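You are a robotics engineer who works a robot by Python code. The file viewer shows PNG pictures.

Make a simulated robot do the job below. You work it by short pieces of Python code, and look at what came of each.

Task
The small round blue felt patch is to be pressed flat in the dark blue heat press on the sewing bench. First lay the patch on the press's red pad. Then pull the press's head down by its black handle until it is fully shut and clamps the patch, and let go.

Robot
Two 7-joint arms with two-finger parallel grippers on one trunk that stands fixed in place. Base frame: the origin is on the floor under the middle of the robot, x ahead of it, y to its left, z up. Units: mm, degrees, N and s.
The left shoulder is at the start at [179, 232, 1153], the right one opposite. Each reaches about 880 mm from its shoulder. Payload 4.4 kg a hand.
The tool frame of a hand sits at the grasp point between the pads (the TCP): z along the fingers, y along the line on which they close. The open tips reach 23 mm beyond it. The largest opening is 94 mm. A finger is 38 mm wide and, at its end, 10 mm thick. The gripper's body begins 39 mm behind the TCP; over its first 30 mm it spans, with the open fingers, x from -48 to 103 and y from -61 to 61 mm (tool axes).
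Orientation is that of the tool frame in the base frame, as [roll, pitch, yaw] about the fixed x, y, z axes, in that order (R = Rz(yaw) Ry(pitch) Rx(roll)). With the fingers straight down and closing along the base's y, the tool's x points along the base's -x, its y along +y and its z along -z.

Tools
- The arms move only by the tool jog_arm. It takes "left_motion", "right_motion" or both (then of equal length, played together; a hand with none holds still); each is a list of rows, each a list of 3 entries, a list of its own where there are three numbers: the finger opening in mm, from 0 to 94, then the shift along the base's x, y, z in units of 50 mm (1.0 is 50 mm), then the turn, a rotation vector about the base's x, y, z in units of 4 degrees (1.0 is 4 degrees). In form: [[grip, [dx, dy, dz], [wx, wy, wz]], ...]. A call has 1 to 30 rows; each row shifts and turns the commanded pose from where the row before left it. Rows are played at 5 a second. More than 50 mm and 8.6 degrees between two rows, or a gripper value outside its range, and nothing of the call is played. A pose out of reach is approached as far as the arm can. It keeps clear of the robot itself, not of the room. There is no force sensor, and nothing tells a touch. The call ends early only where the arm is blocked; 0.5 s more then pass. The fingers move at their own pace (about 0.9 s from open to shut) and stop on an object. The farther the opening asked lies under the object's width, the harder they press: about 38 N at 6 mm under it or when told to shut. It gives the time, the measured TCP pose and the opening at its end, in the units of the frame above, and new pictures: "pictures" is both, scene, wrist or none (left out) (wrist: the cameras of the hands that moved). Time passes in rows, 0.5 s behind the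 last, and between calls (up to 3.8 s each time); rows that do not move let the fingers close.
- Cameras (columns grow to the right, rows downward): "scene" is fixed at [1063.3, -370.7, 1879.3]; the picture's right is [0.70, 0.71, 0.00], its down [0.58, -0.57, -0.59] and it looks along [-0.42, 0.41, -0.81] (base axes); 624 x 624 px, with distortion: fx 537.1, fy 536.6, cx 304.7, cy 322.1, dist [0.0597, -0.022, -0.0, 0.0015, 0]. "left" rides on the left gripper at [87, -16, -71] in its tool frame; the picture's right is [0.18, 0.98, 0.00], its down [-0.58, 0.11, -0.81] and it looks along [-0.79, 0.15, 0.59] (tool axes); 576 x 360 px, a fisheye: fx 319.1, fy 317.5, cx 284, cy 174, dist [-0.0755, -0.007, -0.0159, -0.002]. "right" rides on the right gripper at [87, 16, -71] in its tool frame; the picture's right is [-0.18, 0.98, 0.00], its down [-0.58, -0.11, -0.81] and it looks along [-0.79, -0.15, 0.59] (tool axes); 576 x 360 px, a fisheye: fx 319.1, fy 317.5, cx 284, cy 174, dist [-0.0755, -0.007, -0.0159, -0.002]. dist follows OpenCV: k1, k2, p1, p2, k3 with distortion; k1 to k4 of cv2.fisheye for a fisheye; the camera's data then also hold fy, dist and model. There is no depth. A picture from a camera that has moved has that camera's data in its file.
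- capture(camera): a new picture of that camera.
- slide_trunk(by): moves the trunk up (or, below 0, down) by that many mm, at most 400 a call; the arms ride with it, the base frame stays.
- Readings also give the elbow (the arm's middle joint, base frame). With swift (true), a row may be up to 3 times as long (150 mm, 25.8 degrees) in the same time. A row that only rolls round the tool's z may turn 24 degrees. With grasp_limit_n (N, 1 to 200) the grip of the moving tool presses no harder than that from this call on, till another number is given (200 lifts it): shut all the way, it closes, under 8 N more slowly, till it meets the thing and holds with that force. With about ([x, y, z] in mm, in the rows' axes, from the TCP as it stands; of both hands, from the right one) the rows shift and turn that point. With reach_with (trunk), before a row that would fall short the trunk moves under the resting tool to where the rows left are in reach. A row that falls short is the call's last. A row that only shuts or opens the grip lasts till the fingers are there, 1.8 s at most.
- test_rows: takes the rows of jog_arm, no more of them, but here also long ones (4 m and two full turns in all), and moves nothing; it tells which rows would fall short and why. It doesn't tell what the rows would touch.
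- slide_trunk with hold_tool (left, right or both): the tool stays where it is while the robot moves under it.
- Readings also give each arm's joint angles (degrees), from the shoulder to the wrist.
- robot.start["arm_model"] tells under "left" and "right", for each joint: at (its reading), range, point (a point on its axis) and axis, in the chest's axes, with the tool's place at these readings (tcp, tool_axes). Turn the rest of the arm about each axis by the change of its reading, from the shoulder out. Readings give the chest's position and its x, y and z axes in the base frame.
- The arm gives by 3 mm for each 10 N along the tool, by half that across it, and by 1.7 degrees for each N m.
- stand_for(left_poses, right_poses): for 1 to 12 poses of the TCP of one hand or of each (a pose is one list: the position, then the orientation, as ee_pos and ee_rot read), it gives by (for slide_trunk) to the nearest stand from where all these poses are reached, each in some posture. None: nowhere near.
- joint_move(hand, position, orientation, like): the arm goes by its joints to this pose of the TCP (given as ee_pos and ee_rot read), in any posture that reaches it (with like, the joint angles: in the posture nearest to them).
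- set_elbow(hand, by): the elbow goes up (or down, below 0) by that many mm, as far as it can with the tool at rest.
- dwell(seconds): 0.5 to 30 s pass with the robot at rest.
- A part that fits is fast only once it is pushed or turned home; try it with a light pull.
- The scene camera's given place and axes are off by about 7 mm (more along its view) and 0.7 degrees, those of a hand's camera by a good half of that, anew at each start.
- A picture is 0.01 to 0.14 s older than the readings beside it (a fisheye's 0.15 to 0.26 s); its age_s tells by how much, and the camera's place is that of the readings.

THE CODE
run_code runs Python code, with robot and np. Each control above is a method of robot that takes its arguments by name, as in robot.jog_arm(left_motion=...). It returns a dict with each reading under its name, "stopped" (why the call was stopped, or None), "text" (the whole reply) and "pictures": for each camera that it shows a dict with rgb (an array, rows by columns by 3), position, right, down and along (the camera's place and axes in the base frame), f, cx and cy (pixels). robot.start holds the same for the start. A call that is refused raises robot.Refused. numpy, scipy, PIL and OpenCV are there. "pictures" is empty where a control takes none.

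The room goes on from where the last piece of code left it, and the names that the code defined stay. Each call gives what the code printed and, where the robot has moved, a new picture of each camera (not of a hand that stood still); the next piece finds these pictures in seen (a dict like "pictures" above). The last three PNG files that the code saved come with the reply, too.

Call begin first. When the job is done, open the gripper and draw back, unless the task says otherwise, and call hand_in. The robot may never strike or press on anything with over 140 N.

Request:
begin()

```text
The code runs in /workdir/runs/start0.
t: 0.0
left_ee_pos: [418.2, 188.4, 1401.2]
left_ee_rot: [-180.0, -0.1, -179.9]
left_grip_width: 94.0
left_joint angles: [167.2, 79.7, -81.1, 107.5, -34.2, 115.2, -103.2]
left_elbow: [334.9, 475.7, 1393.6]
right_ee_pos: [362.9, -140.0, 1432.5]
right_ee_rot: [179.7, 0.0, 179.9]
right_grip_width: 94.1
right_joint angles: [169.6, 72.5, -73.8, 105.3, -27.0, 115.2, -91.7]
right_elbow: [341.0, -440.4, 1419.9]
trunk travel left (down, up): [-133.0, 255.0]
chest position: [139.2, -0.0, 1125.1]
chest axes: [[0.9083, 0.0, -0.4183], [0.0, 1.0, 0.0], [0.4183, 0.0, 0.9083]]
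at 0 s; pictures: scene, right, left
```

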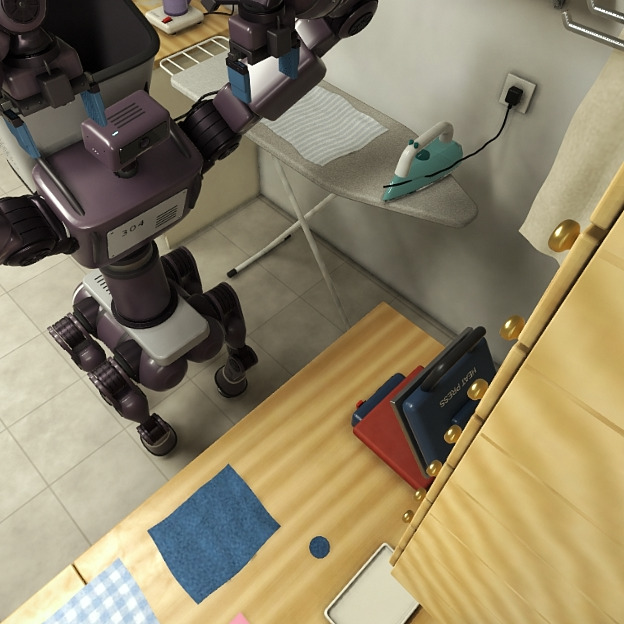

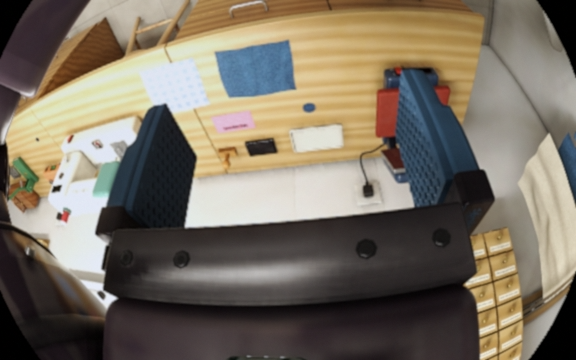

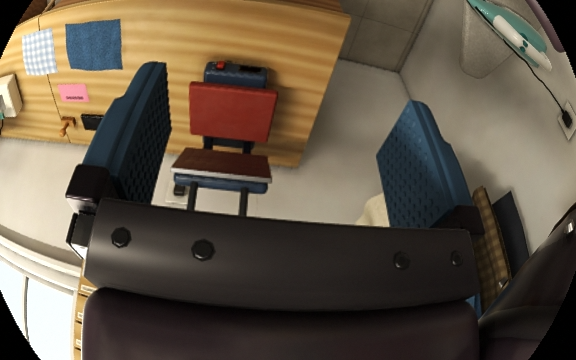

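```python
import json
from PIL import Image
s=robot.start
for k,v in s.items():
    if k not in('pictures',): print(k, v if k!='text' else '...')
for c,p in s['pictures'].items():
    print(c,{k:(v if k!='rgb' else v.shape) for k,v in p.items()})
def save(p,name,box=None,z=2):
    im=Image.fromarray(p['rgb'] if isinstance(p,dict) else p)
    if box: im=im.crop(box)
    im=im.resize((int(im.width*z),int(im.height*z)),Image.BICUBIC); im.save(name)
save(s['pictures']['scene'],'a.png',(280,280,560,624),3.5)
save(s['pictures']['left'],'b.png',(100,0,400,240),4)
save(s['pictures']['right'],'c.png',(200,0,500,240),4)
```

```text
stopped None
text ...
t 0.0
left_ee_pos [418.2, 188.4, 1401.2]
left_ee_rot [-180.0, -0.1, -179.9]
left_grip_width 94.0
left_joint angles [167.2, 79.7, -81.1, 107.5, -34.2, 115.2, -103.2]
left_elbow [334.9, 475.7, 1393.6]
right_ee_pos [362.9, -140.0, 1432.5]
right_ee_rot [179.7, 0.0, 179.9]
right_grip_width 94.1
right_joint angles [169.6, 72.5, -73.8, 105.3, -27.0, 115.2, -91.7]
right_elbow [341.0, -440.4, 1419.9]
trunk travel left (down, up) [-133.0, 255.0]
chest position [139.2, -0.0, 1125.1]
chest axes [[0.9083, 0.0, -0.4183], [0.0, 1.0, 0.0], [0.4183, 0.0, 0.9083]]
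arm_model {'left': {'at': [167.18, 79.7, -81.07, 107.51, -34.21, 115.16, -103.21], 'range': [[-66.0, 170.0], [-23.0, 147.0], [-147.0, 147.0], [2.0, 144.0], [-164.0, 164.0], [-115.0, 115.0], [-172.0, 172.0]], 'point': [[20.0, 170.8, 0.0], [24.8, 232.0, 41.2], [36.3, 312.3, 119.0], [64.5, 477.4, 323.0], [69.2, 394.9, 403.1], [71.6, 187.9, 514.2], [94.6, 187.9, 464.3]], 'axis': [[0.0, -0.9553, -0.2955], [-0.9751, -0.0656, 0.2119], [-0.1024, -0.7145, -0.6921], [0.9938, -0.0434, -0.1023], [-0.0102, 0.8809, -0.4731], [0.884, 0.2291, 0.4074], [-0.4186, 0.0003, 0.9082]], 'slides': [False, False, False, False, False, False, False], 'tcp': [139.4, 187.8, 367.1], 'tool_axes': [[-0.9082, -0.0005, -0.4186], [-0.0004, 1.0, -0.0005], [0.4186, -0.0003, -0.9082]]}, 'right': {'at': [169.6, 72.5, -73.75, 105.28, -26.98, 115.16, -91.67], 'range': [[-66.0, 170.0], [-23.0, 147.0], [-147.0, 147.0], [2.0, 144.0], [-164.0, 164.0], [-115.0, 115.0], [-172.0, 172.0]], 'point': [[20.0, -170.8, 0.0], [23.9, -232.0, 41.4], [35.5, -301.6, 128.8], [58.2, -439.9, 352.5], [43.1, -352.6, 425.9], [6.7, -140.5, 520.3], [29.7, -140.2, 470.3]], 'axis': [[0.0, -0.9553, 0.2955], [0.9836, -0.0534, -0.1725], [0.1028, -0.6201, 0.7777], [-0.9858, -0.1677, -0.0035], [-0.155, 0.9027, 0.4014], [-0.9077, 0.0303, -0.4186], [0.4189, 0.0047, -0.908]], 'slides': [False, False, False, False, False, False, False], 'tcp': [74.6, -139.7, 373.2], 'tool_axes': [[-0.908, 0.0011, -0.4189], [-0.001, 1.0, 0.0047], [0.4189, 0.0047, -0.908]]}}
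scene {'position': array([1063.3, -370.7, 1879.3]), 'right': array([0.7012, 0.713 , 0.    ]), 'down': array([ 0.5774, -0.5679, -0.5866]), 'along': array([-0.4182,  0.4113, -0.8099]), 'f': 537.1, 'cx': 304.7, 'cy': 322.1, 'fy': 536.6, 'dist': array([ 0.0597, -0.022 , -0.    ,  0.0015,  0.    ]), 'model': 'radial', 'age_s': 0.088, 'rgb': (624, 624, 3)}
right {'position': array([ 275.1, -123.7, 1504.9]), 'right': array([0.1849, 0.9828, 0.0052]), 'down': array([ 0.5816, -0.1136,  0.8055]), 'along': array([ 0.7922, -0.1458, -0.5926]), 'f': 319.1, 'cx': 284.0, 'cy': 174.0, 'fy': 317.5, 'dist': array([-0.0755, -0.007 , -0.0159, -0.002 ]), 'model': 'fisheye', 'age_s': 0.164, 'rgb': (360, 576, 3)}
left {'position': array([ 333. ,  172.7, 1473. ]), 'right': array([-1.847e-01,  9.828e-01, -1.000e-04]), 'down': array([0.5813, 0.1094, 0.8063]), 'along': array([ 0.7924,  0.1489, -0.5915]), 'f': 319.1, 'cx': 284.0, 'cy': 174.0, 'fy': 317.5, 'dist': array([-0.0755, -0.007 , -0.0159, -0.002 ]), 'model': 'fisheye', 'age_s': 0.216, 'rgb': (360, 576, 3)}
at 0 s; pictures: a.png, b.png, c.png
```

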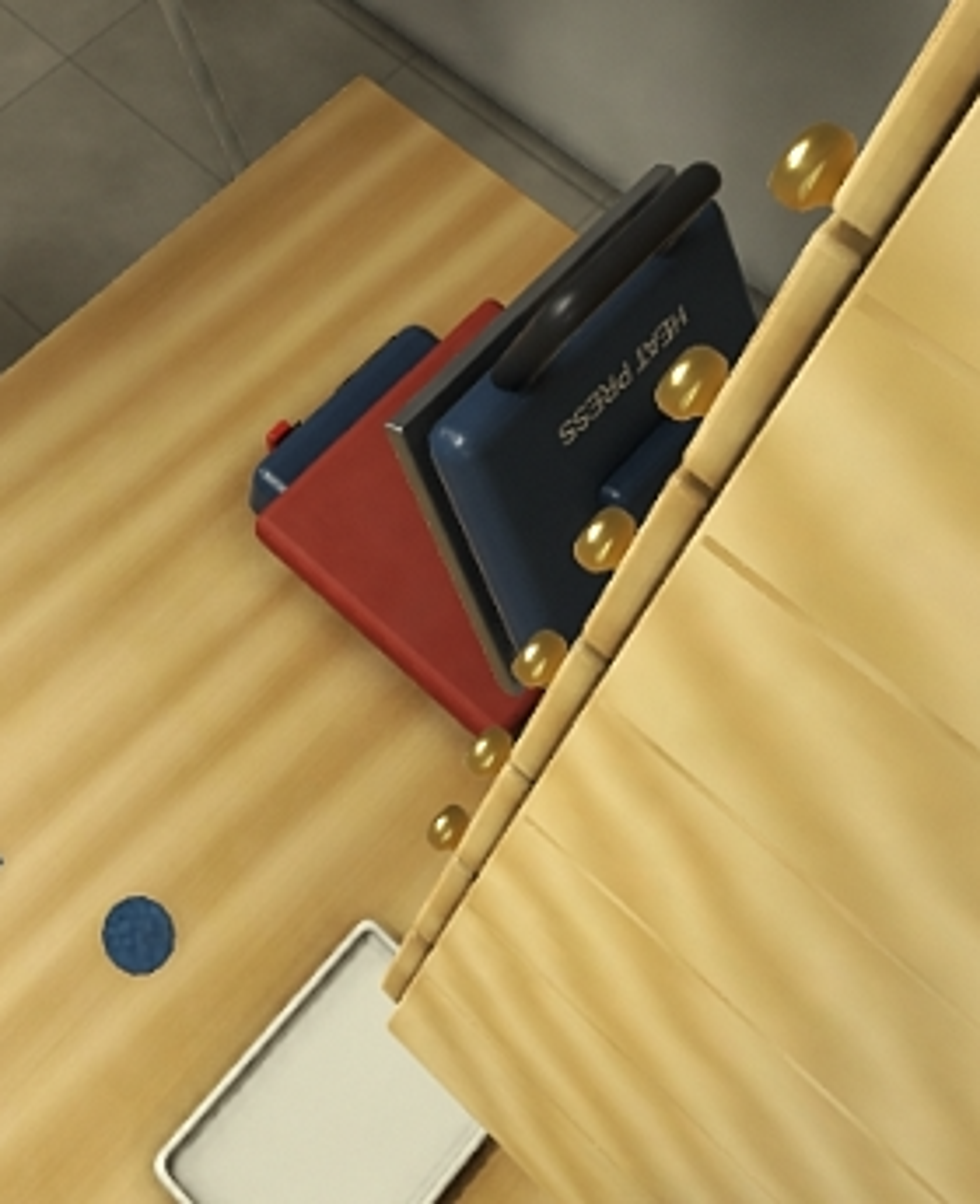

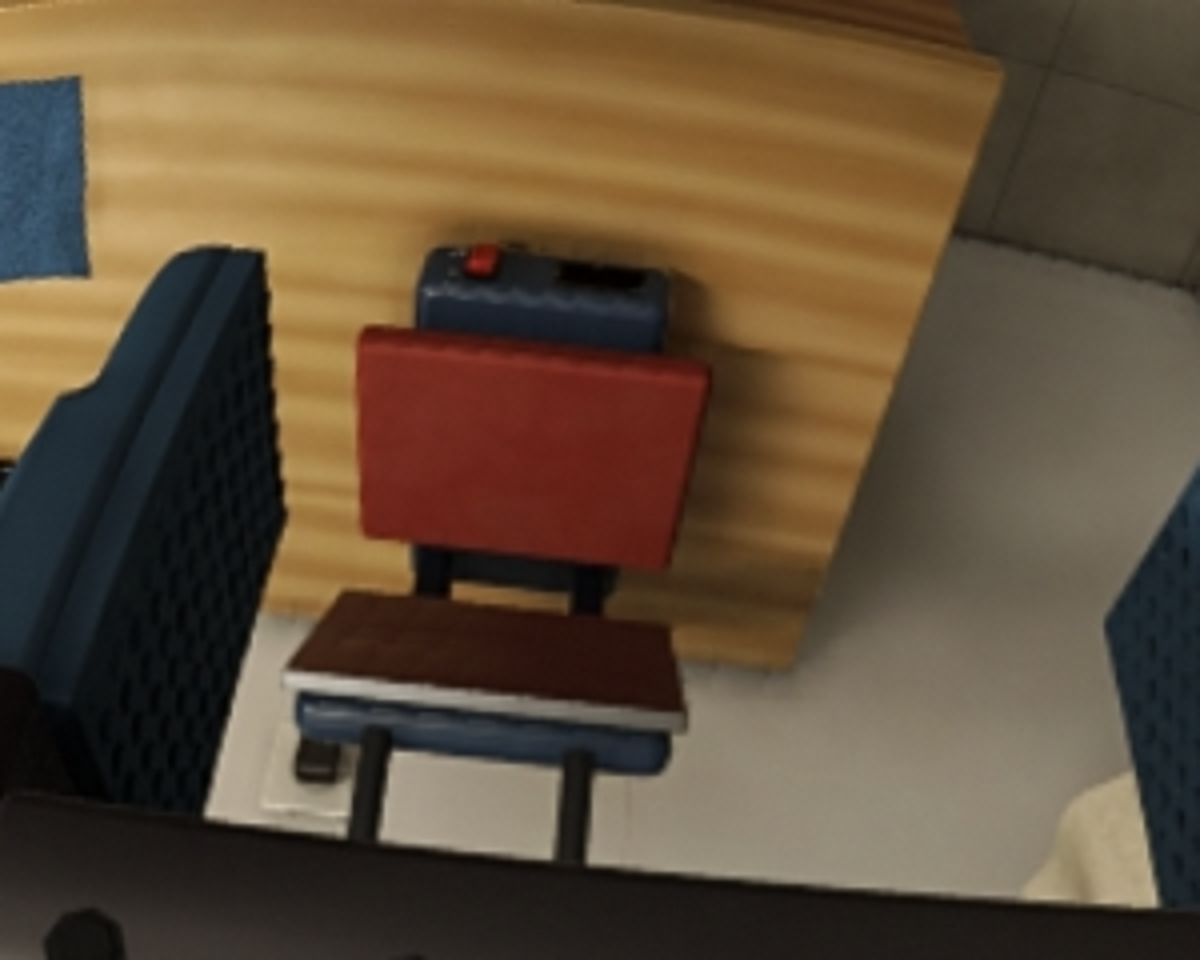

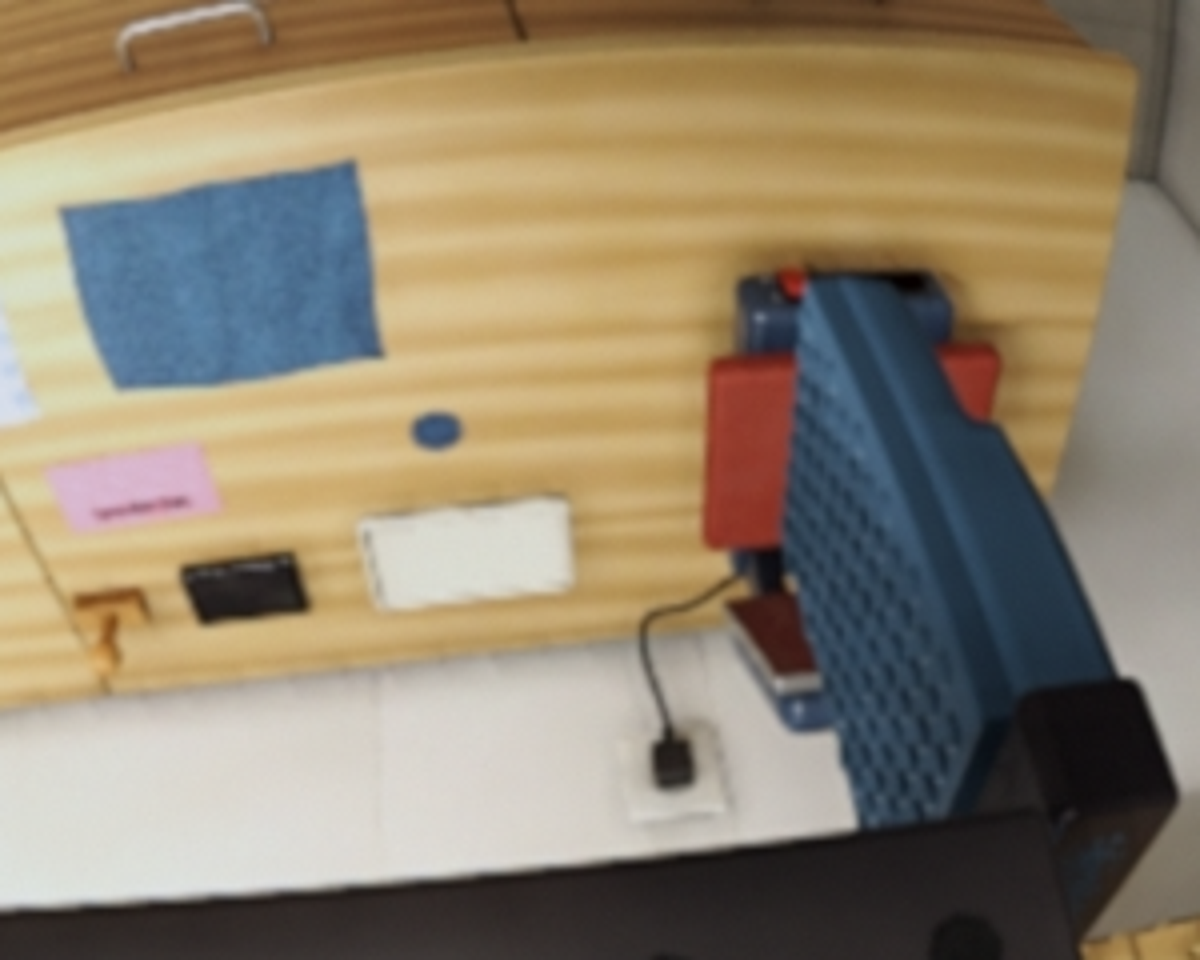

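```python
import cv2
from scipy.spatial.transform import Rotation as Rot
np.set_printoptions(precision=1,suppress=True,linewidth=150)
def KK(p): return np.array([[p['f'],0,p['cx']],[0,p['fy'],p['cy']],[0,0,1.]])
def RR(p):
    M=np.array([p['right'],p['down'],p['along']],float).T
    U,_,V=np.linalg.svd(M); return U@V
def ray(p,uv):
    pt=np.array([[uv]],float)
    if p['model']=='fisheye': n=cv2.fisheye.undistortPoints(pt,KK(p),np.array(p['dist'],float))[0,0]
    else: n=cv2.undistortPoints(pt,KK(p),np.array(p['dist'],float))[0,0]
    d=RR(p)@np.array([n[0],n[1],1]); return np.array(p['position'],float),d/np.linalg.norm(d)
def proj(p,X):
    X=np.atleast_2d(np.array(X,float)); c=(X-p['position'])@RR(p)
    if p['model']=='fisheye':
        r=np.hypot(c[:,0],c[:,1]); th=np.arctan2(r,c[:,2]); k=p['dist']
        td=th*(1+k[0]*th**2+k[1]*th**4+k[2]*th**6+k[3]*th**8)
        return np.c_[p['f']*td*c[:,0]/r+p['cx'],p['fy']*td*c[:,1]/r+p['cy']]
    return cv2.projectPoints(c.reshape(-1,1,3),np.zeros(3),np.zeros(3),KK(p),np.array(p['dist'],float))[0].reshape(-1,2)
def tri(*obs):
    A=np.zeros((3,3));b=np.zeros(3);rs=[]
    for p,uv in obs:
        o,d=ray(p,uv);M=np.eye(3)-np.outer(d,d);A+=M;b+=M@o;rs.append((o,M))
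    X=np.linalg.solve(A,b); return X,np.array([np.linalg.norm(M@(X-o)) for o,M in rs])
def onz(p,uv,z):
    o,d=ray(p,uv); return o+d*(z-o[2])/d[2]
def zp(box,z): return lambda x,y:(box[0]+(x+.5)/z-.5,box[1]+(y+.5)/z-.5)
P0=s['pictures'];S0,L0,R0=P0['scene'],P0['left'],P0['right']
a=zp((280,280),3.5);b=zp((100,0),4);c=zp((200,0),4)
print('patch',tri((S0,a(139,935)),(R0,c(437,431))))
print('bench corner',tri((S0,a(362,75)),(L0,b(1003,62)),(R0,c(1135,62))))
print('cloth c1',tri((S0,(229,464)),(L0,b(80,76)),(R0,c(356,160))))
print('cloth c2',tri((S0,(280.5,526)),(L0,b(90,276)),(R0,c(385,356))))
print('pad FR',tri((S0,a(256,518)),(L0,b(360,335)),(R0,c(710,365))))
print('pad FL',tri((S0,a(495,299)),(L0,b(712,370)),(R0,c(1000,352))))
print('pad BR',tri((S0,a(505,735)),(L0,b(362,537)),(R0,c(705,547))))
print('platen FR top',tri((S0,a(388,427)),(L0,b(286,682)),(R0,c(778,690))))
print('platen FL top',tri((S0,a(668,167)),(L0,b(688,728))))
print('platen BR',tri((S0,a(508,692)),(L0,b(345,592)),(R0,c(724,604))))
print('switch',tri((S0,a(278,433)),(L0,b(483,260)),(R0,c(793,282))))
```

```text
patch (array([ 900.5, -167.4,  802.3]), array([4.1, 4.1]))
bench corner (array([598.8, 373.3, 797.6]), array([4.9, 4.5, 2.1]))
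cloth c1 (array([ 660.8, -183.3,  803.1]), array([8.2, 6.1, 2.4]))
cloth c2 (array([ 824.8, -191.6,  802.6]), array([7.6, 6.1, 2. ]))
pad FR (array([804.1,  26.8, 878.3]), array([5.1, 7.7, 2.8]))
pad FL (array([806.6, 241.6, 876.8]), array([4. , 5. , 2.1]))
pad BR (array([979.7,  26.6, 881.9]), array([3.4, 7.2, 4. ]))
platen FR top (array([ 871.6,   25.5, 1089. ]), array([7.9, 8.9, 1.6]))
platen FL top (array([ 872.7,  242.8, 1088.6]), array([6.7, 6.7]))
platen BR (array([972.7,  25.9, 940.2]), array([6.7, 6.7, 0.3]))
switch (array([766.5,  93.4, 841.8]), array([6.2, 8.5, 2.9]))
at 0 s; pictures: none, as the robot has not moved
```

```python
def Rtool(tilt=0,yaw=0,flip=False):
    R=np.diag([-1.,1,-1])
    if flip: R=R@Rot.from_euler('z',180,degrees=True).as_matrix()
    return (Rot.from_euler('z',yaw,degrees=True)*Rot.from_euler('y',-tilt,degrees=True)).as_matrix()@R
def eul(R): return [float(x) for x in Rot.from_matrix(R).as_euler('xyz',degrees=True)]
print(Rtool(20)[:,2]*100)
for poses in ([[900,-167,828]+eul(Rtool(20))],[[865,134,906]+eul(Rtool(20,20))],[[865,134,906]+eul(Rtool(20,0))],[[900,-167,828]+eul(Rtool(0))],[[900,-167,828]+eul(Rtool(20,0)),[880,134,906]+eul(Rtool(20,20))]):
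    r=robot.stand_for(right_poses=poses); print(r['text'])
save(R0,'a.png',(416,180,576,360),5)
save(S0,'b.png',(0,0,400,200),3)
```

```text
[ 34.2   0.  -94. ]
by: -100.0
by: -100.0
by: -100.0
by: -100.0
by: -100.0
at 0 s; pictures: scene, a.png, b.png
```

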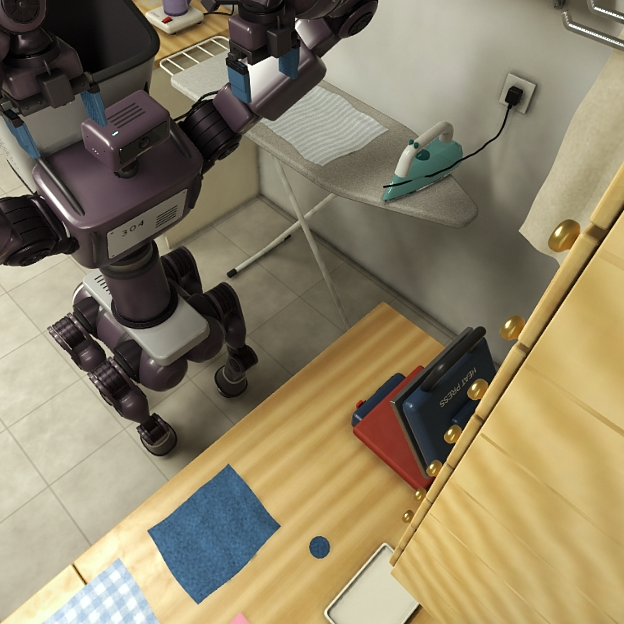

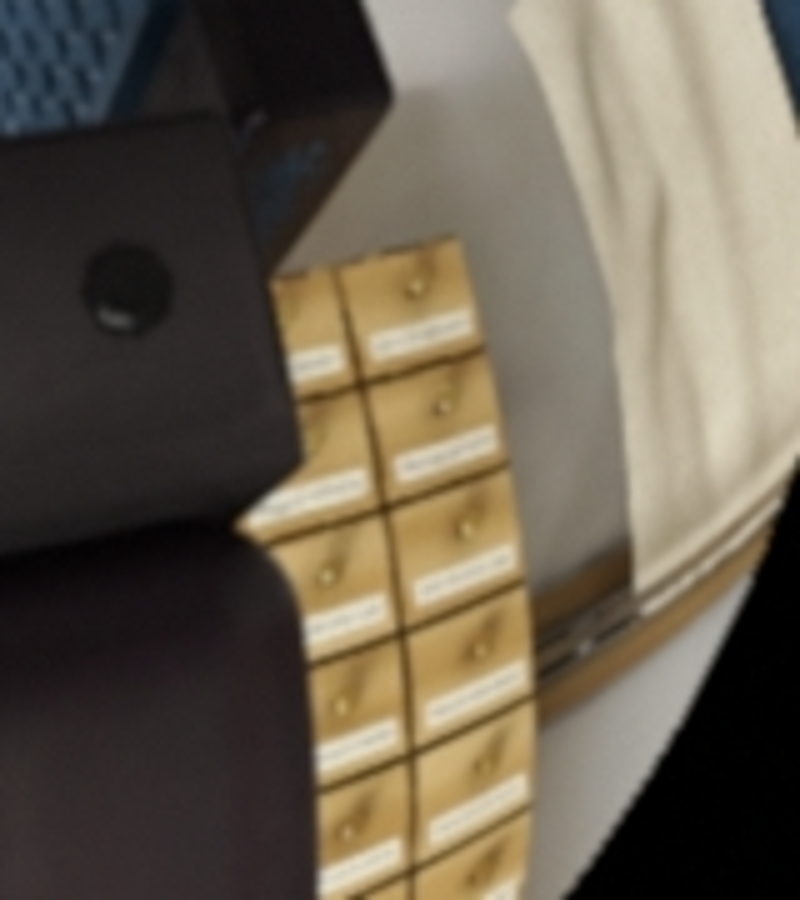

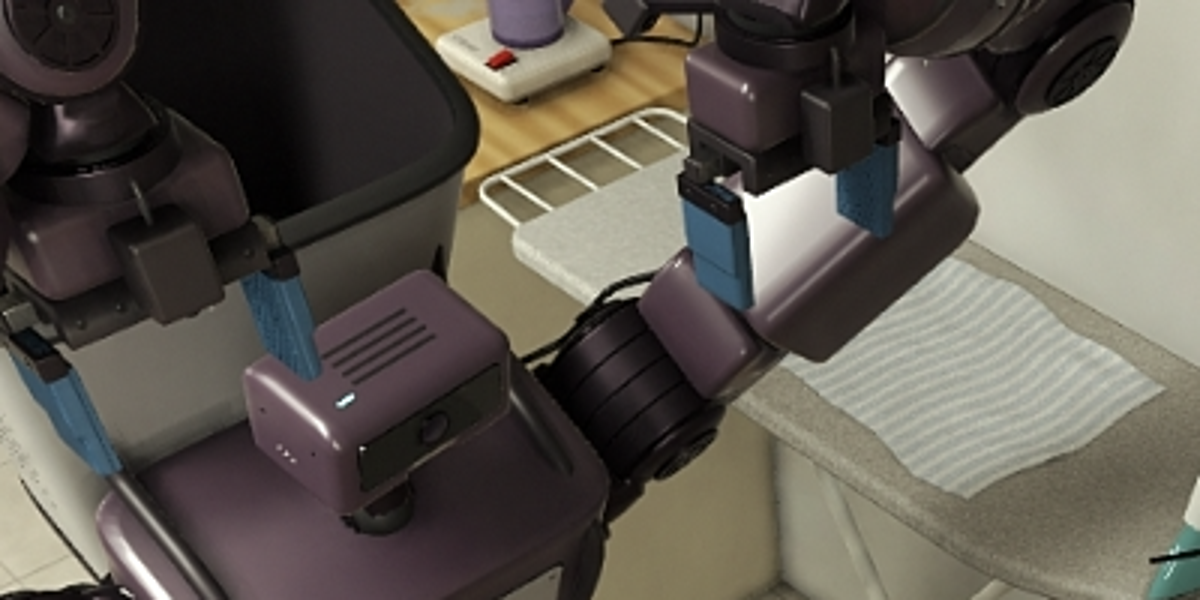

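```python
ST={}
def upd(r):
    for k,v in r.items():
        if k not in('pictures','text'): ST[k]=v
    return r
upd(s)
def pose(h): return np.array(ST[h+'_ee_pos'],float),Rot.from_euler('xyz',ST[h+'_ee_rot'],degrees=True).as_matrix()
def show(h=None):
    for hh in ([h] if h else ['left','right']):
        print(hh,ST[hh+'_ee_pos'],ST[hh+'_ee_rot'],'grip',ST[hh+'_grip_width'],'q',ST[hh+'_joint angles'],'elb',ST[hh+'_elbow'])
    print('t',ST['t'],'stopped',ST['stopped'],'chest',ST.get('chest position'))
GR={'left':94,'right':94}
def mkrows(p0,R0_,p1,R1,g,step=30,rstep=6,n=None):
    dp=np.array(p1,float)-p0; rv=np.degrees(Rot.from_matrix(R1@R0_.T).as_rotvec())
    if n is None: n=max(1,int(np.ceil(max(np.linalg.norm(dp)/step,np.linalg.norm(rv)/rstep))))
    return [[float(g),[float(x) for x in dp/n/50],[float(x) for x in rv/n/4]] for _ in range(n)]
def go(h,p1,R1=None,g=None,step=30,rstep=6,test=False,**kw):
    p0,R0_=pose(h)
    if R1 is None: R1=R0_
    if g is not None and not test: GR[h]=g
    rows=mkrows(p0,R0_,p1,R1,GR[h],step,rstep)
    if test:
        r=robot.test_rows(**{h+'_motion':rows[:30]}); print(r['text']); return r
    for i in range(0,len(rows),30):
        r=upd(robot.jog_arm(**{h+'_motion':rows[i:i+30]},**kw))
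        if r['stopped']: print('STOPPED',r['stopped']); break
    show(h); return r
r=upd(robot.slide_trunk(by=-100)); print(r['text'])
go('right',[760,-167,1050],Rtool(20),test=True)
go('left',[620,200,1250],Rtool(15),test=True)
```

```text
t: 1.8
left_ee_pos: [553.4, 187.5, 1202.4]
left_ee_rot: [-179.8, -17.7, 179.9]
left_grip_width: 94.0
left_joint angles: [170.2, 80.1, -80.8, 108.4, -33.2, 115.2, -101.6]
left_elbow: [479.7, 478.6, 1214.5]
right_ee_pos: [522.3, -140.2, 1241.4]
right_ee_rot: [179.5, -19.1, -179.9]
right_grip_width: 94.1
right_joint angles: [170.2, 72.5, -73.0, 105.5, -26.8, 115.2, -90.9]
right_elbow: [505.5, -444.9, 1234.3]
trunk travel left (down, up): [-33.0, 355.0]
chest position: [212.2, 1.0, 1022.9]
chest axes: [[0.71, 0.0, -0.7042], [0.0, 1.0, 0.0], [0.7042, 0.0, 0.71]]
the left hand was carried 135.0 mm aside
the right hand was carried 159.0 mm aside
every row is in reach
left hand would fall short: row 2 (row 2: joint 1, 6 at its end (1 is at the shoulder); short by 9.0 mm and 3.0 degrees; another posture of the arm reaches the last pose; with reach_with the robot looks for a place from which the rows are in reach)
at 2 s; pictures: scene, right, left
```

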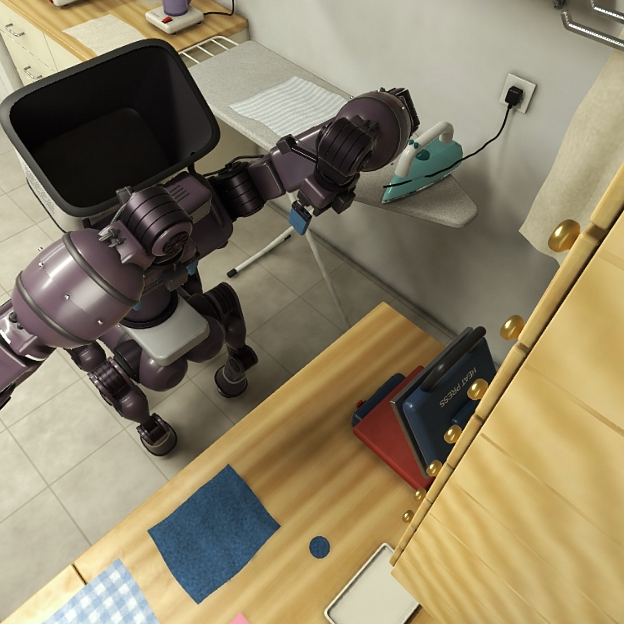

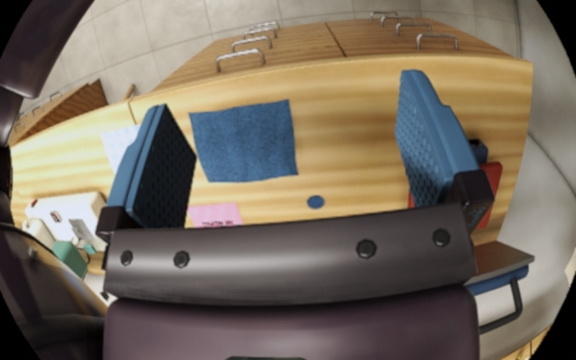

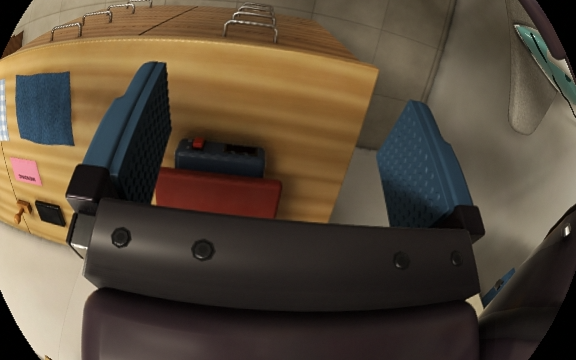

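```python
V={'R1':seen['right'],'L1':seen['left']}
go('right',[760,-167,1050],Rtool(20))
go('left',[640,260,1100],Rtool(40),test=True)
```

```text
right [762.5, -166.1, 1047.4] [179.6, 19.4, 179.9] grip 94.1 q [146.1, 74.9, -76.9, 106.5, -88.4, 90.6, -116.0] elb [539.8, -465.0, 1135.9]
t 4.5 stopped None chest [214.2, 0.1, 1022.5]
every row is in reach
at 5 s; pictures: scene, right, left
```

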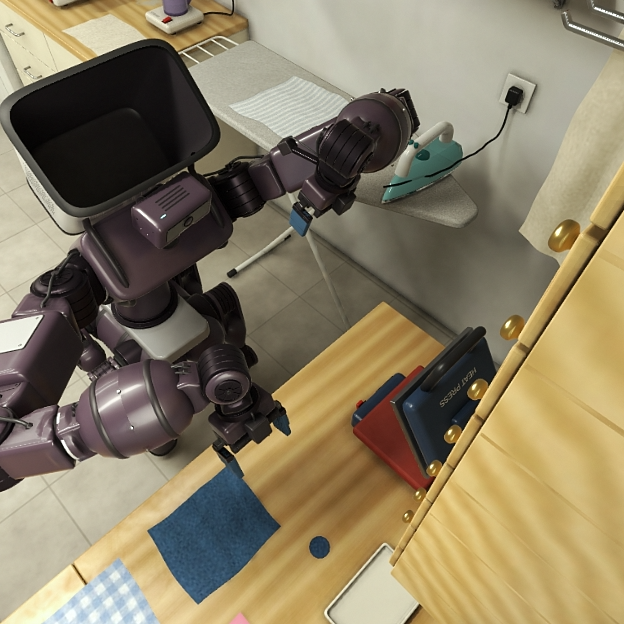

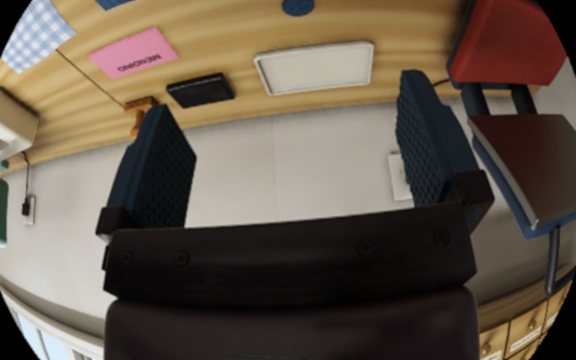

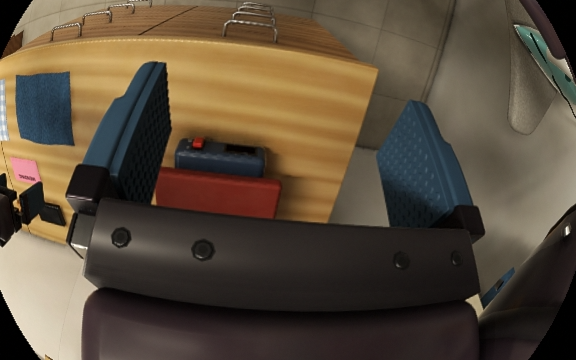

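```python
V['R2']=seen['right']
go('left',[620,190,1080],Rtool(15),test=True)
go('right',[840,-170,1020],Rtool(20,60),test=True)
```

```text
every row is in reach
right hand would fall short: row 8, 9, 10 (row 8: joint 7 at its end (1 is at the shoulder); short by 3.0 mm and 2.0 degrees; another posture of the arm reaches the last pose; with reach_with the robot looks for a place from which the rows are in reach)
at 5 s; pictures: scene
```

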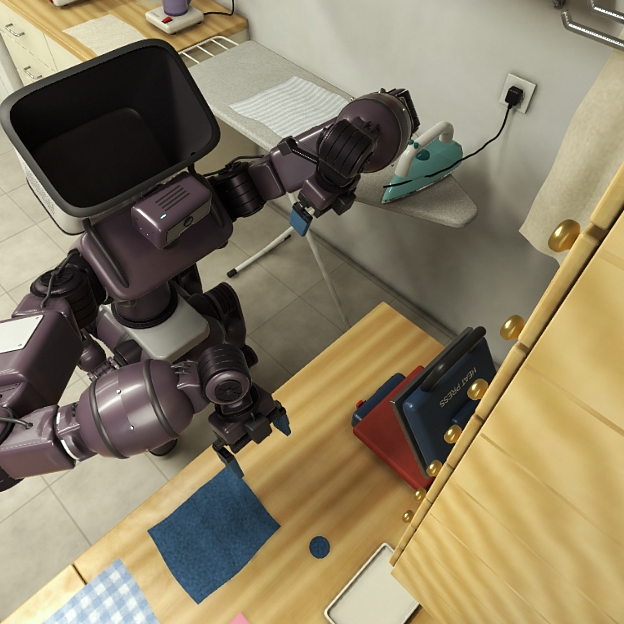

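```python
go('left',[620,190,1080],Rtool(25))
go('right',[900,-190,1010],Rtool(25,35),test=True)
```

```text
left [623.0, 191.7, 1076.8] [-180.0, 25.0, -180.0] grip 94.0 q [155.9, 88.4, -74.6, 131.9, -81.6, 93.8, -102.5] elb [469.3, 519.2, 1154.8]
t 7.5 stopped None chest [215.2, -0.3, 1019.7]
every row is in reach
at 8 s; pictures: scene, left
```

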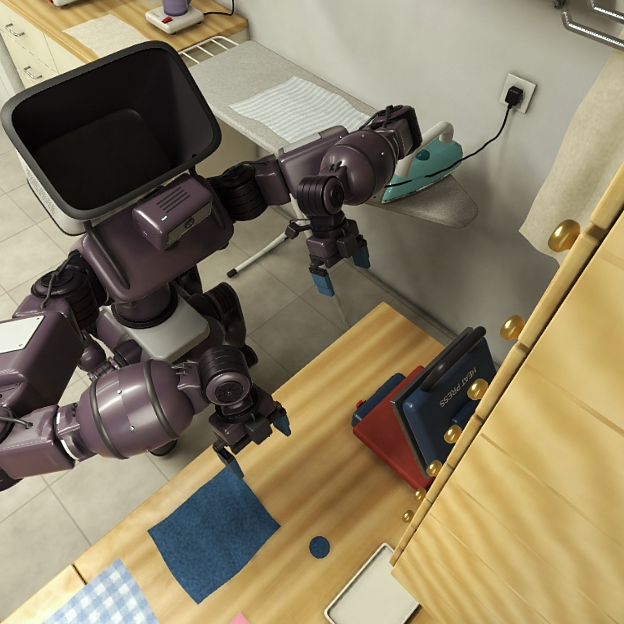

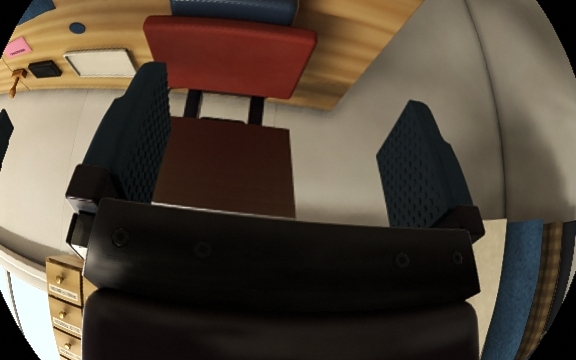

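```python
V['L2']=seen['left']
go('right',[900,-190,1010],Rtool(25,35))
```

```text
right [901.0, -188.4, 1011.9] [-179.9, 25.1, -145.1] grip 94.1 q [137.7, 68.2, -75.0, 79.0, -84.9, 75.3, -172.1] elb [577.2, -433.3, 1091.6]
t 9.2 stopped None chest [214.1, -0.1, 1023.9]
at 9 s; pictures: scene, right
```

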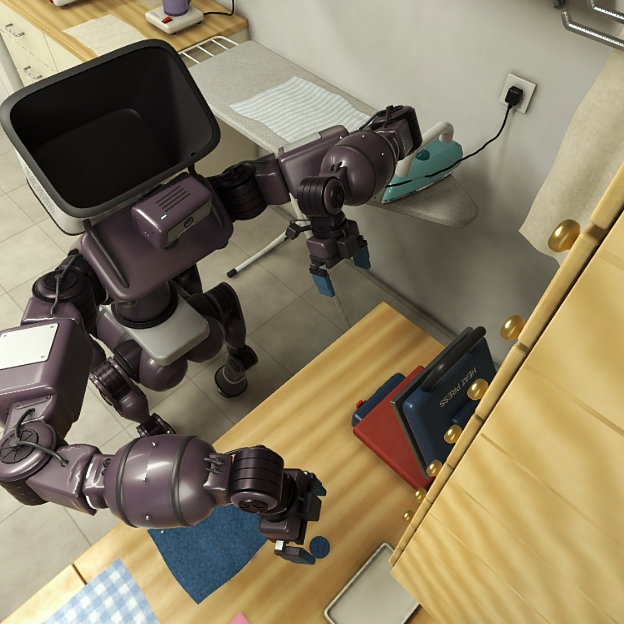

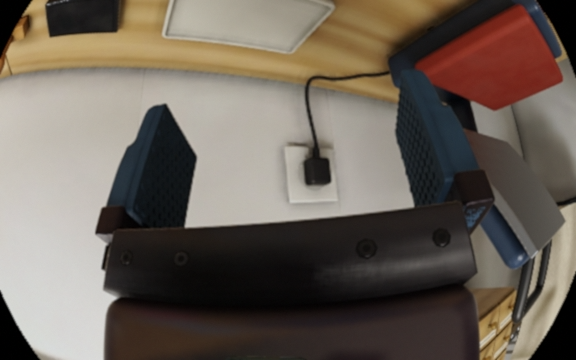

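```python
V['R3']=seen['right']
def grip(h,g,**kw):
    GR[h]=g
    r=upd(robot.jog_arm(**{h+'_motion':[[float(g),[0,0,0],[0,0,0]]]},**kw)); show(h); return r
def cap(c):
    r=robot.capture(camera=c); return r['pictures'][c]
grip('right',0)
robot.dwell(seconds=0.5)
V['R4']=cap('right')
save(V['R4'],'a.png',(346,0,576,360),3.5)
go('left',[640,190,1120],Rtool(50))
```

```text
right [900.7, -188.6, 1011.6] [-179.9, 25.1, -145.3] grip 0.1 q [137.6, 68.2, -74.9, 79.2, -85.1, 75.2, -171.9] elb [577.3, -432.8, 1096.8]
t 10.6 stopped None chest [214.2, -0.2, 1023.9]
left [637.4, 189.6, 1122.8] [-179.8, 50.0, -179.9] grip 94.0 q [152.8, 89.2, -66.9, 137.3, -102.8, 93.0, -99.7] elb [462.8, 524.8, 1148.6]
t 13.2 stopped None chest [214.4, -0.1, 1022.1]
at 13 s; pictures: scene, right, left, a.png
```

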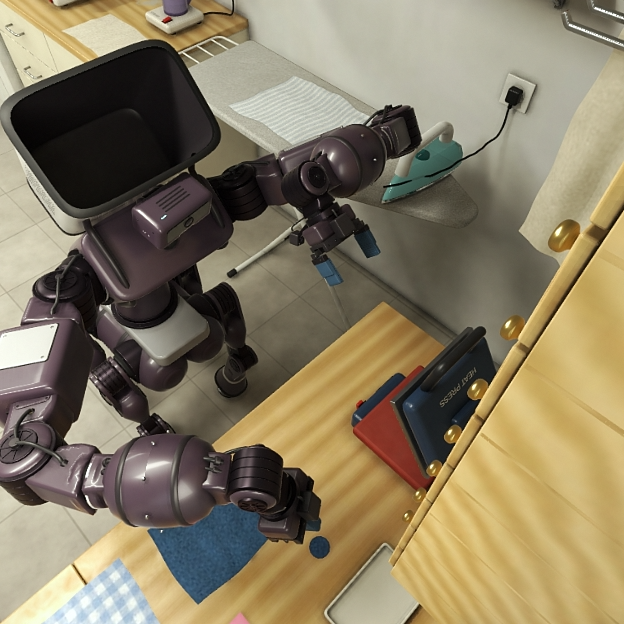

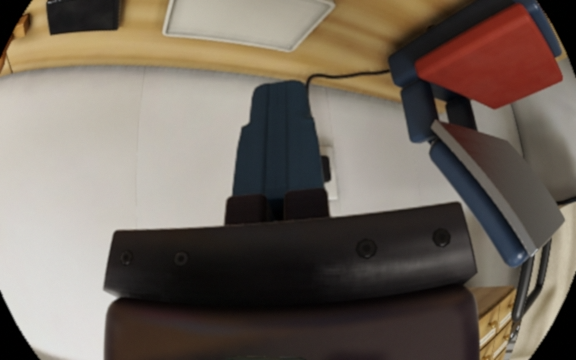

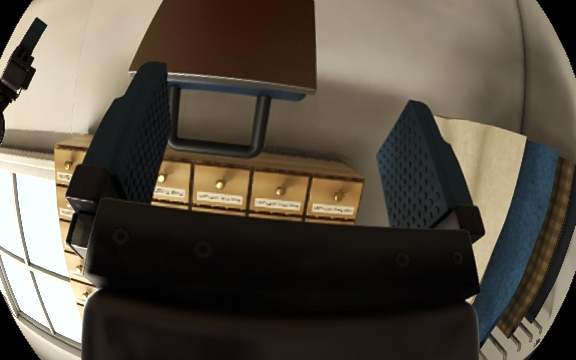

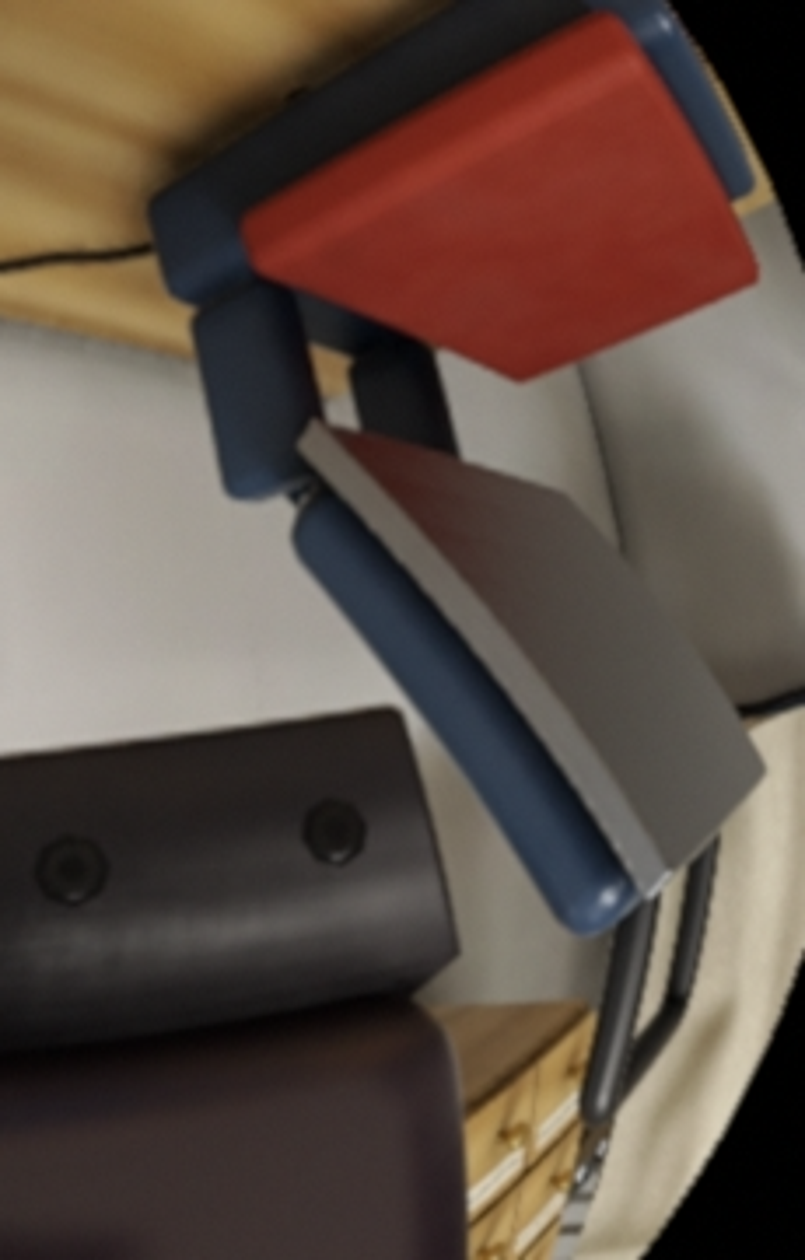

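```python
V['L3']=seen['left']
save(V['L3'],'a.png',(110,0,390,200),4)
save(V['L2'],'b.png',(110,0,390,230),4)
save(V['R2'],'c.png',(426,0,576,320),4)
```

```text
at 13 s; pictures: a.png, b.png, c.png
```

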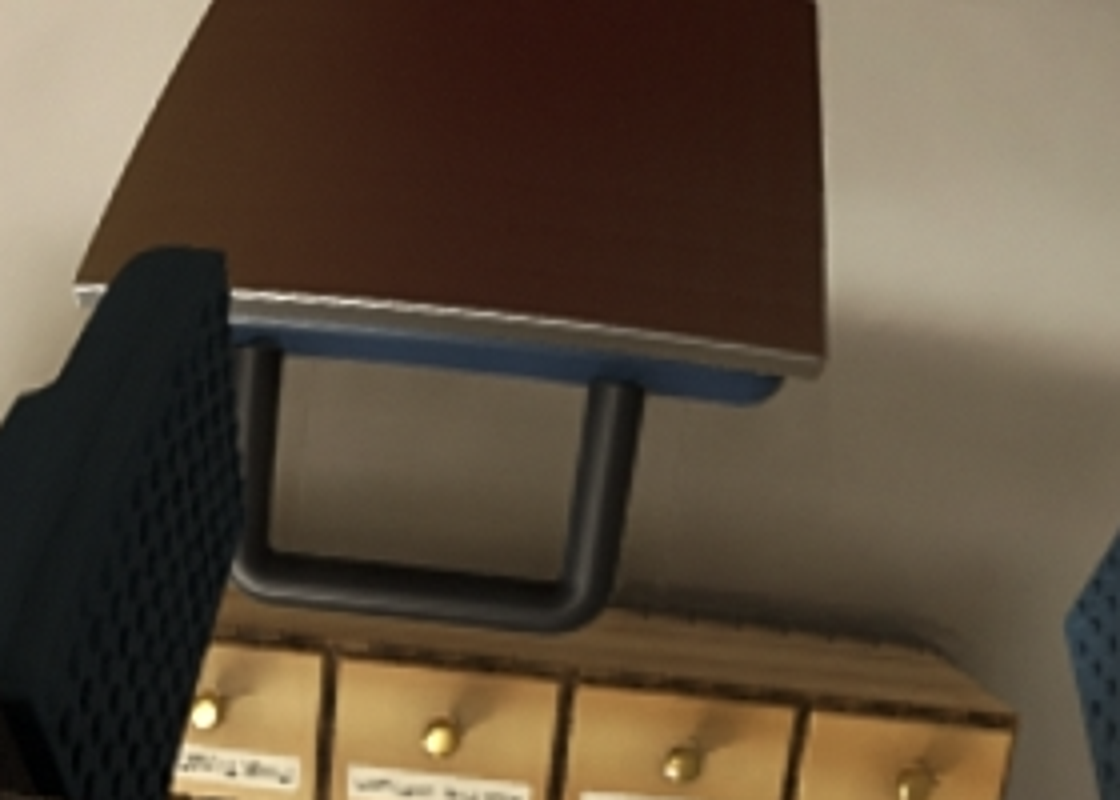

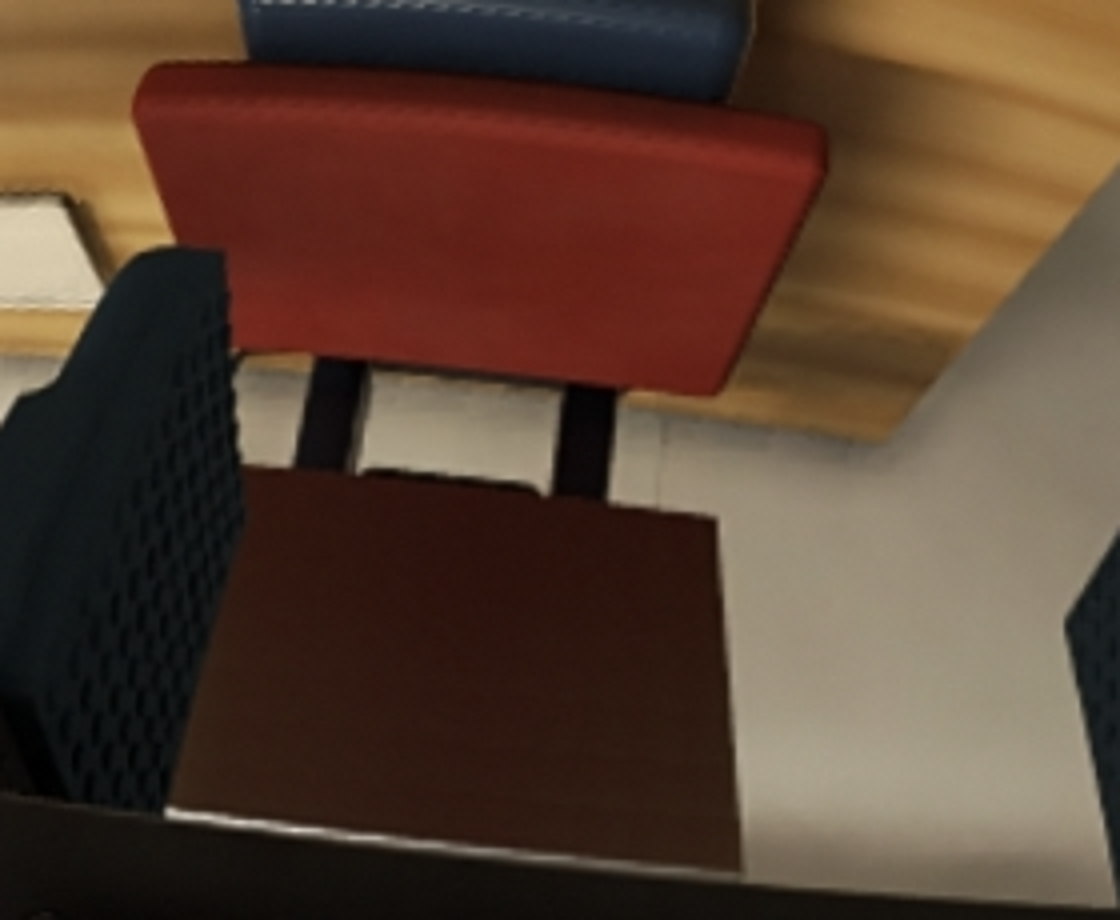

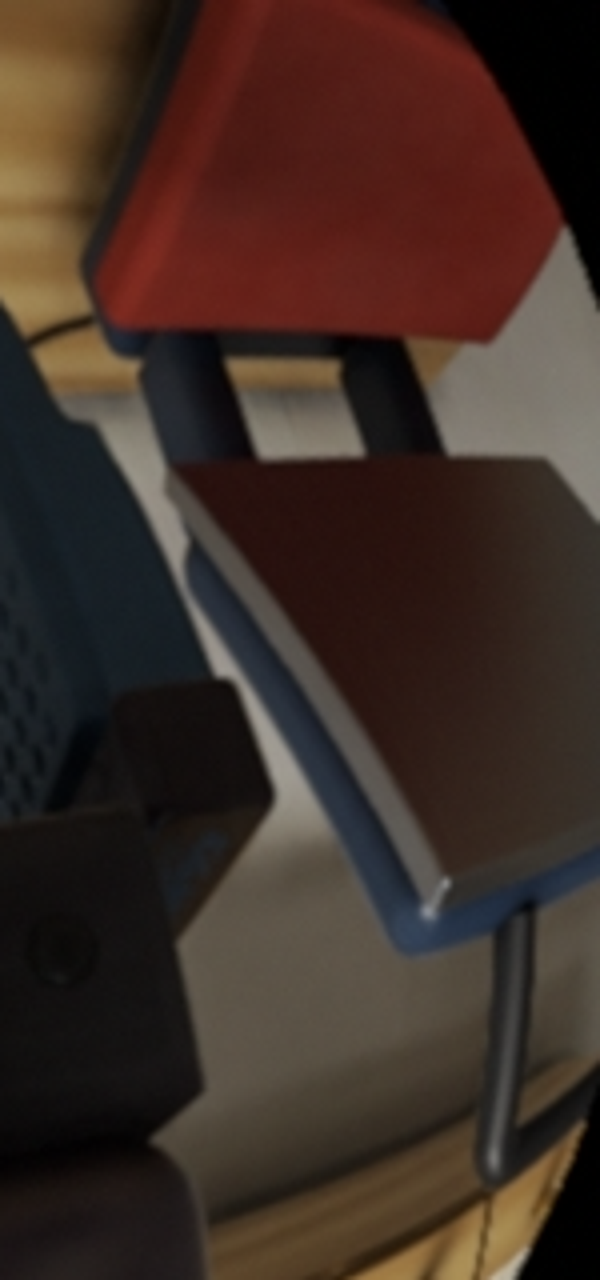

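```python
from scipy.optimize import least_squares
V.update(S0=S0,L0=L0,R0=R0)
l3=zp((110,0),4);l2=l3;r2=zp((426,0),4);r4=zp((346,0),3.5)
def blob(p,uv,rad=16,show_=False):
    im=p['rgb'].astype(float);x,y=int(uv[0]),int(uv[1]);x0,y0=max(0,x-rad),max(0,y-rad)
    sub=im[y0:y+rad+1,x0:x+rad+1];sc=(sub[...,2]-sub[...,0])/(sub.sum(2)+1)
    lo,hi=np.percentile(sc,15),sc[y-y0-1:y-y0+2,x-x0-1:x-x0+2].mean()
    w=np.clip(((sc-lo)/(hi-lo)-.25)*2,0,1);Y,X=np.mgrid[:w.shape[0],:w.shape[1]]
    return (float((w*X).sum()/w.sum()+x0),float((w*Y).sum()/w.sum()+y0))
OBS={
'PLF_R':{'S0':a(388,427),'L0':b(285,668),'L2':l2(166,808),'L3':l3(75,283),'R2':r2(446,877),'R4':r4(670,868)},
'PLF_L':{'S0':a(656,166),'L0':b(686,708),'L2':l2(743,871),'L3':l3(827,355),'R4':r4(766,770)},
'PLB_R':{'L0':b(345,591),'R2':r2(168,464),'R4':r4(315,419),'R0':c(724,604)},
'PLB_L':{'L0':b(670,625),'L2':l2(716,517),'R2':r2(545,458),'R4':r4(563,492)},
'padBL':{'L0':b(668,569),'L2':l2(720,396),'R2':r2(490,342),'R4':r4(520,383)},
'padFL':{'L0':b(712,374),'L2':l2(828,166),'R2':r2(565,228),'R4':r4(760,275),'S0':a(497,298)},
'padFR':{'L0':b(358,342),'L2':l2(133,105),'S0':a(256,516),'R0':c(711,370)},
'HR':{'L3':l3(255,577),'R2':r2(497,1165),'R4':r4(598,1110),'S0':a(562,302)},
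'HL':{'L3':l3(585,605),'R4':r4(678,1010),'S0':a(703,180)},
'patch':{'S0':blob(S0,(319,547)),'R0':blob(R0,(309,107),10),'R1':blob(V['R1'],(316,202),14),'L2':blob(V['L2'],(78,28),14)},
'bc':{'S0':a(362,75),'L0':b(1003,64),'R0':c(1135,64),'L1':(378.5,69),'R1':(532.5,62.5)},
'c1':{'S0':(229,464),'L0':b(80,76),'R0':c(356,160),'R1':(289,99.5),'L1':(70,71.5)},
'c2':{'S0':(280.5,526),'L0':b(90,276),'R0':c(385,356),'R1':(298.5,175),'L1':(74,145)},
}
def corr(p,e):
    q=dict(p);R=RR(p)@Rot.from_rotvec(np.radians(e[3:])).as_matrix()
    q['position']=np.array(p['position'],float)+RR(p)@e[:3];q['right'],q['down'],q['along']=R.T;return q
def BA(OBS,extra=None):
    names=list(OBS);X0=np.array([tri(*[(V[k],uv) for k,uv in OBS[n].items()])[0] for n in names])
    sig=np.array([[4,4,7,.5,.5,.5],[2.5,2.5,4,.3,.3,.3],[2.5,2.5,4,.3,.3,.3]])
    def f(x):
        E=x[:18].reshape(3,6);X=x[18:].reshape(-1,3);res=[(E/sig).ravel()]
        C={k:corr(V[k],E['SLR'.index(k[0])]) for k in set(k for n in names for k in OBS[n])}
        for n,Xi in zip(names,X):
            for k,uv in OBS[n].items(): res.append((proj(C[k],Xi)[0]-uv)/0.8)
        if extra: res.append(extra(E,dict(zip(names,X))))
        return np.concatenate(res)
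    r=least_squares(f,np.r_[np.zeros(18),X0.ravel()],loss='soft_l1')
    E=r.x[:18].reshape(3,6);X=dict(zip(names,r.x[18:].reshape(-1,3)))
    for n in names: print(n,X[n],{k:round(float(np.linalg.norm(proj(corr(V[k],E['SLR'.index(k[0])]),X[n])[0]-uv)),1) for k,uv in OBS[n].items()})
    print(np.round(E,2).tolist());return E,X
E,X=BA(OBS)
```

```text
PLF_R [ 878.3   34.4 1083.1] {'S0': 0.5, 'L0': 0.6, 'L2': 33.4, 'L3': 1.2, 'R2': 0.9, 'R4': 0.1}
PLF_L [ 877.1  250.6 1082.8] {'S0': 0.2, 'L0': 0.7, 'L2': 1.5, 'L3': 0.8, 'R4': 0.7}
PLB_R [982.2  34.8 937.5] {'L0': 0.7, 'R2': 0.3, 'R4': 0.1, 'R0': 0.2}
PLB_L [981.9 252.1 937.4] {'L0': 0.8, 'L2': 0.8, 'R2': 0.2, 'R4': 0.1}
padBL [990.7 251.2 880.3] {'L0': 0.5, 'L2': 0.9, 'R2': 0.0, 'R4': 0.3}
padFL [816.6 251.3 878.4] {'L0': 0.8, 'L2': 0.9, 'R2': 19.6, 'R4': 0.3, 'S0': 1.4}
padFR [814.4  36.3 879. ] {'L0': 1.0, 'L2': 0.4, 'S0': 0.3, 'R0': 2.0}
HR [ 915.3   91.4 1171.3] {'L3': 0.3, 'R2': 1.8, 'R4': 1.2, 'S0': 1.3}
HL [ 915.9  195.9 1169.2] {'L3': 0.4, 'R4': 0.6, 'S0': 1.5}
patch [ 914.4 -157.7  796.5] {'S0': 0.4, 'R0': 0.2, 'R1': 1.3, 'L2': 0.6}
bc [608.  387.1 792.6] {'S0': 0.0, 'L0': 1.0, 'R0': 1.2, 'L1': 2.2, 'R1': 1.7}
c1 [ 669.  -177.4  798.3] {'S0': 0.2, 'L0': 0.7, 'R0': 0.3, 'R1': 0.3, 'L1': 1.4}
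c2 [ 835.4 -185.2  800.4] {'S0': 0.2, 'L0': 0.8, 'R0': 0.8, 'R1': 0.9, 'L1': 2.4}
[[9.2, -0.72, -5.47, -0.03, 0.41, -0.44], [0.05, -0.91, -0.57, -0.36, 0.24, 0.25], [0.15, -0.31, -3.18, -0.35, 0.45, -0.18]]
at 13 s; pictures: none, as the robot has not moved
```

```python
del OBS['PLF_R']['L2'];del OBS['padFL']['R2']
go('right',[880,-158,960],Rtool(10,0),g=70)
V['R5']=cap('right')
go('right',[890,-158,880],Rtool(10,0))
```

```text
right [879.6, -158.5, 960.0] [-179.7, 9.9, -179.9] grip 69.4 q [138.3, 60.6, -81.2, 77.5, -88.0, 87.2, -132.4] elb [598.6, -391.6, 1093.7]
t 15.0 stopped None chest [213.3, -0.5, 1025.4]
right [890.6, -157.1, 879.7] [179.9, 10.2, -180.0] grip 69.4 q [133.4, 59.4, -84.1, 77.3, -90.7, 79.5, -132.0] elb [602.7, -389.6, 1061.0]
t 16.1 stopped None chest [213.5, 0.0, 1022.6]
at 16 s; pictures: scene, right
```

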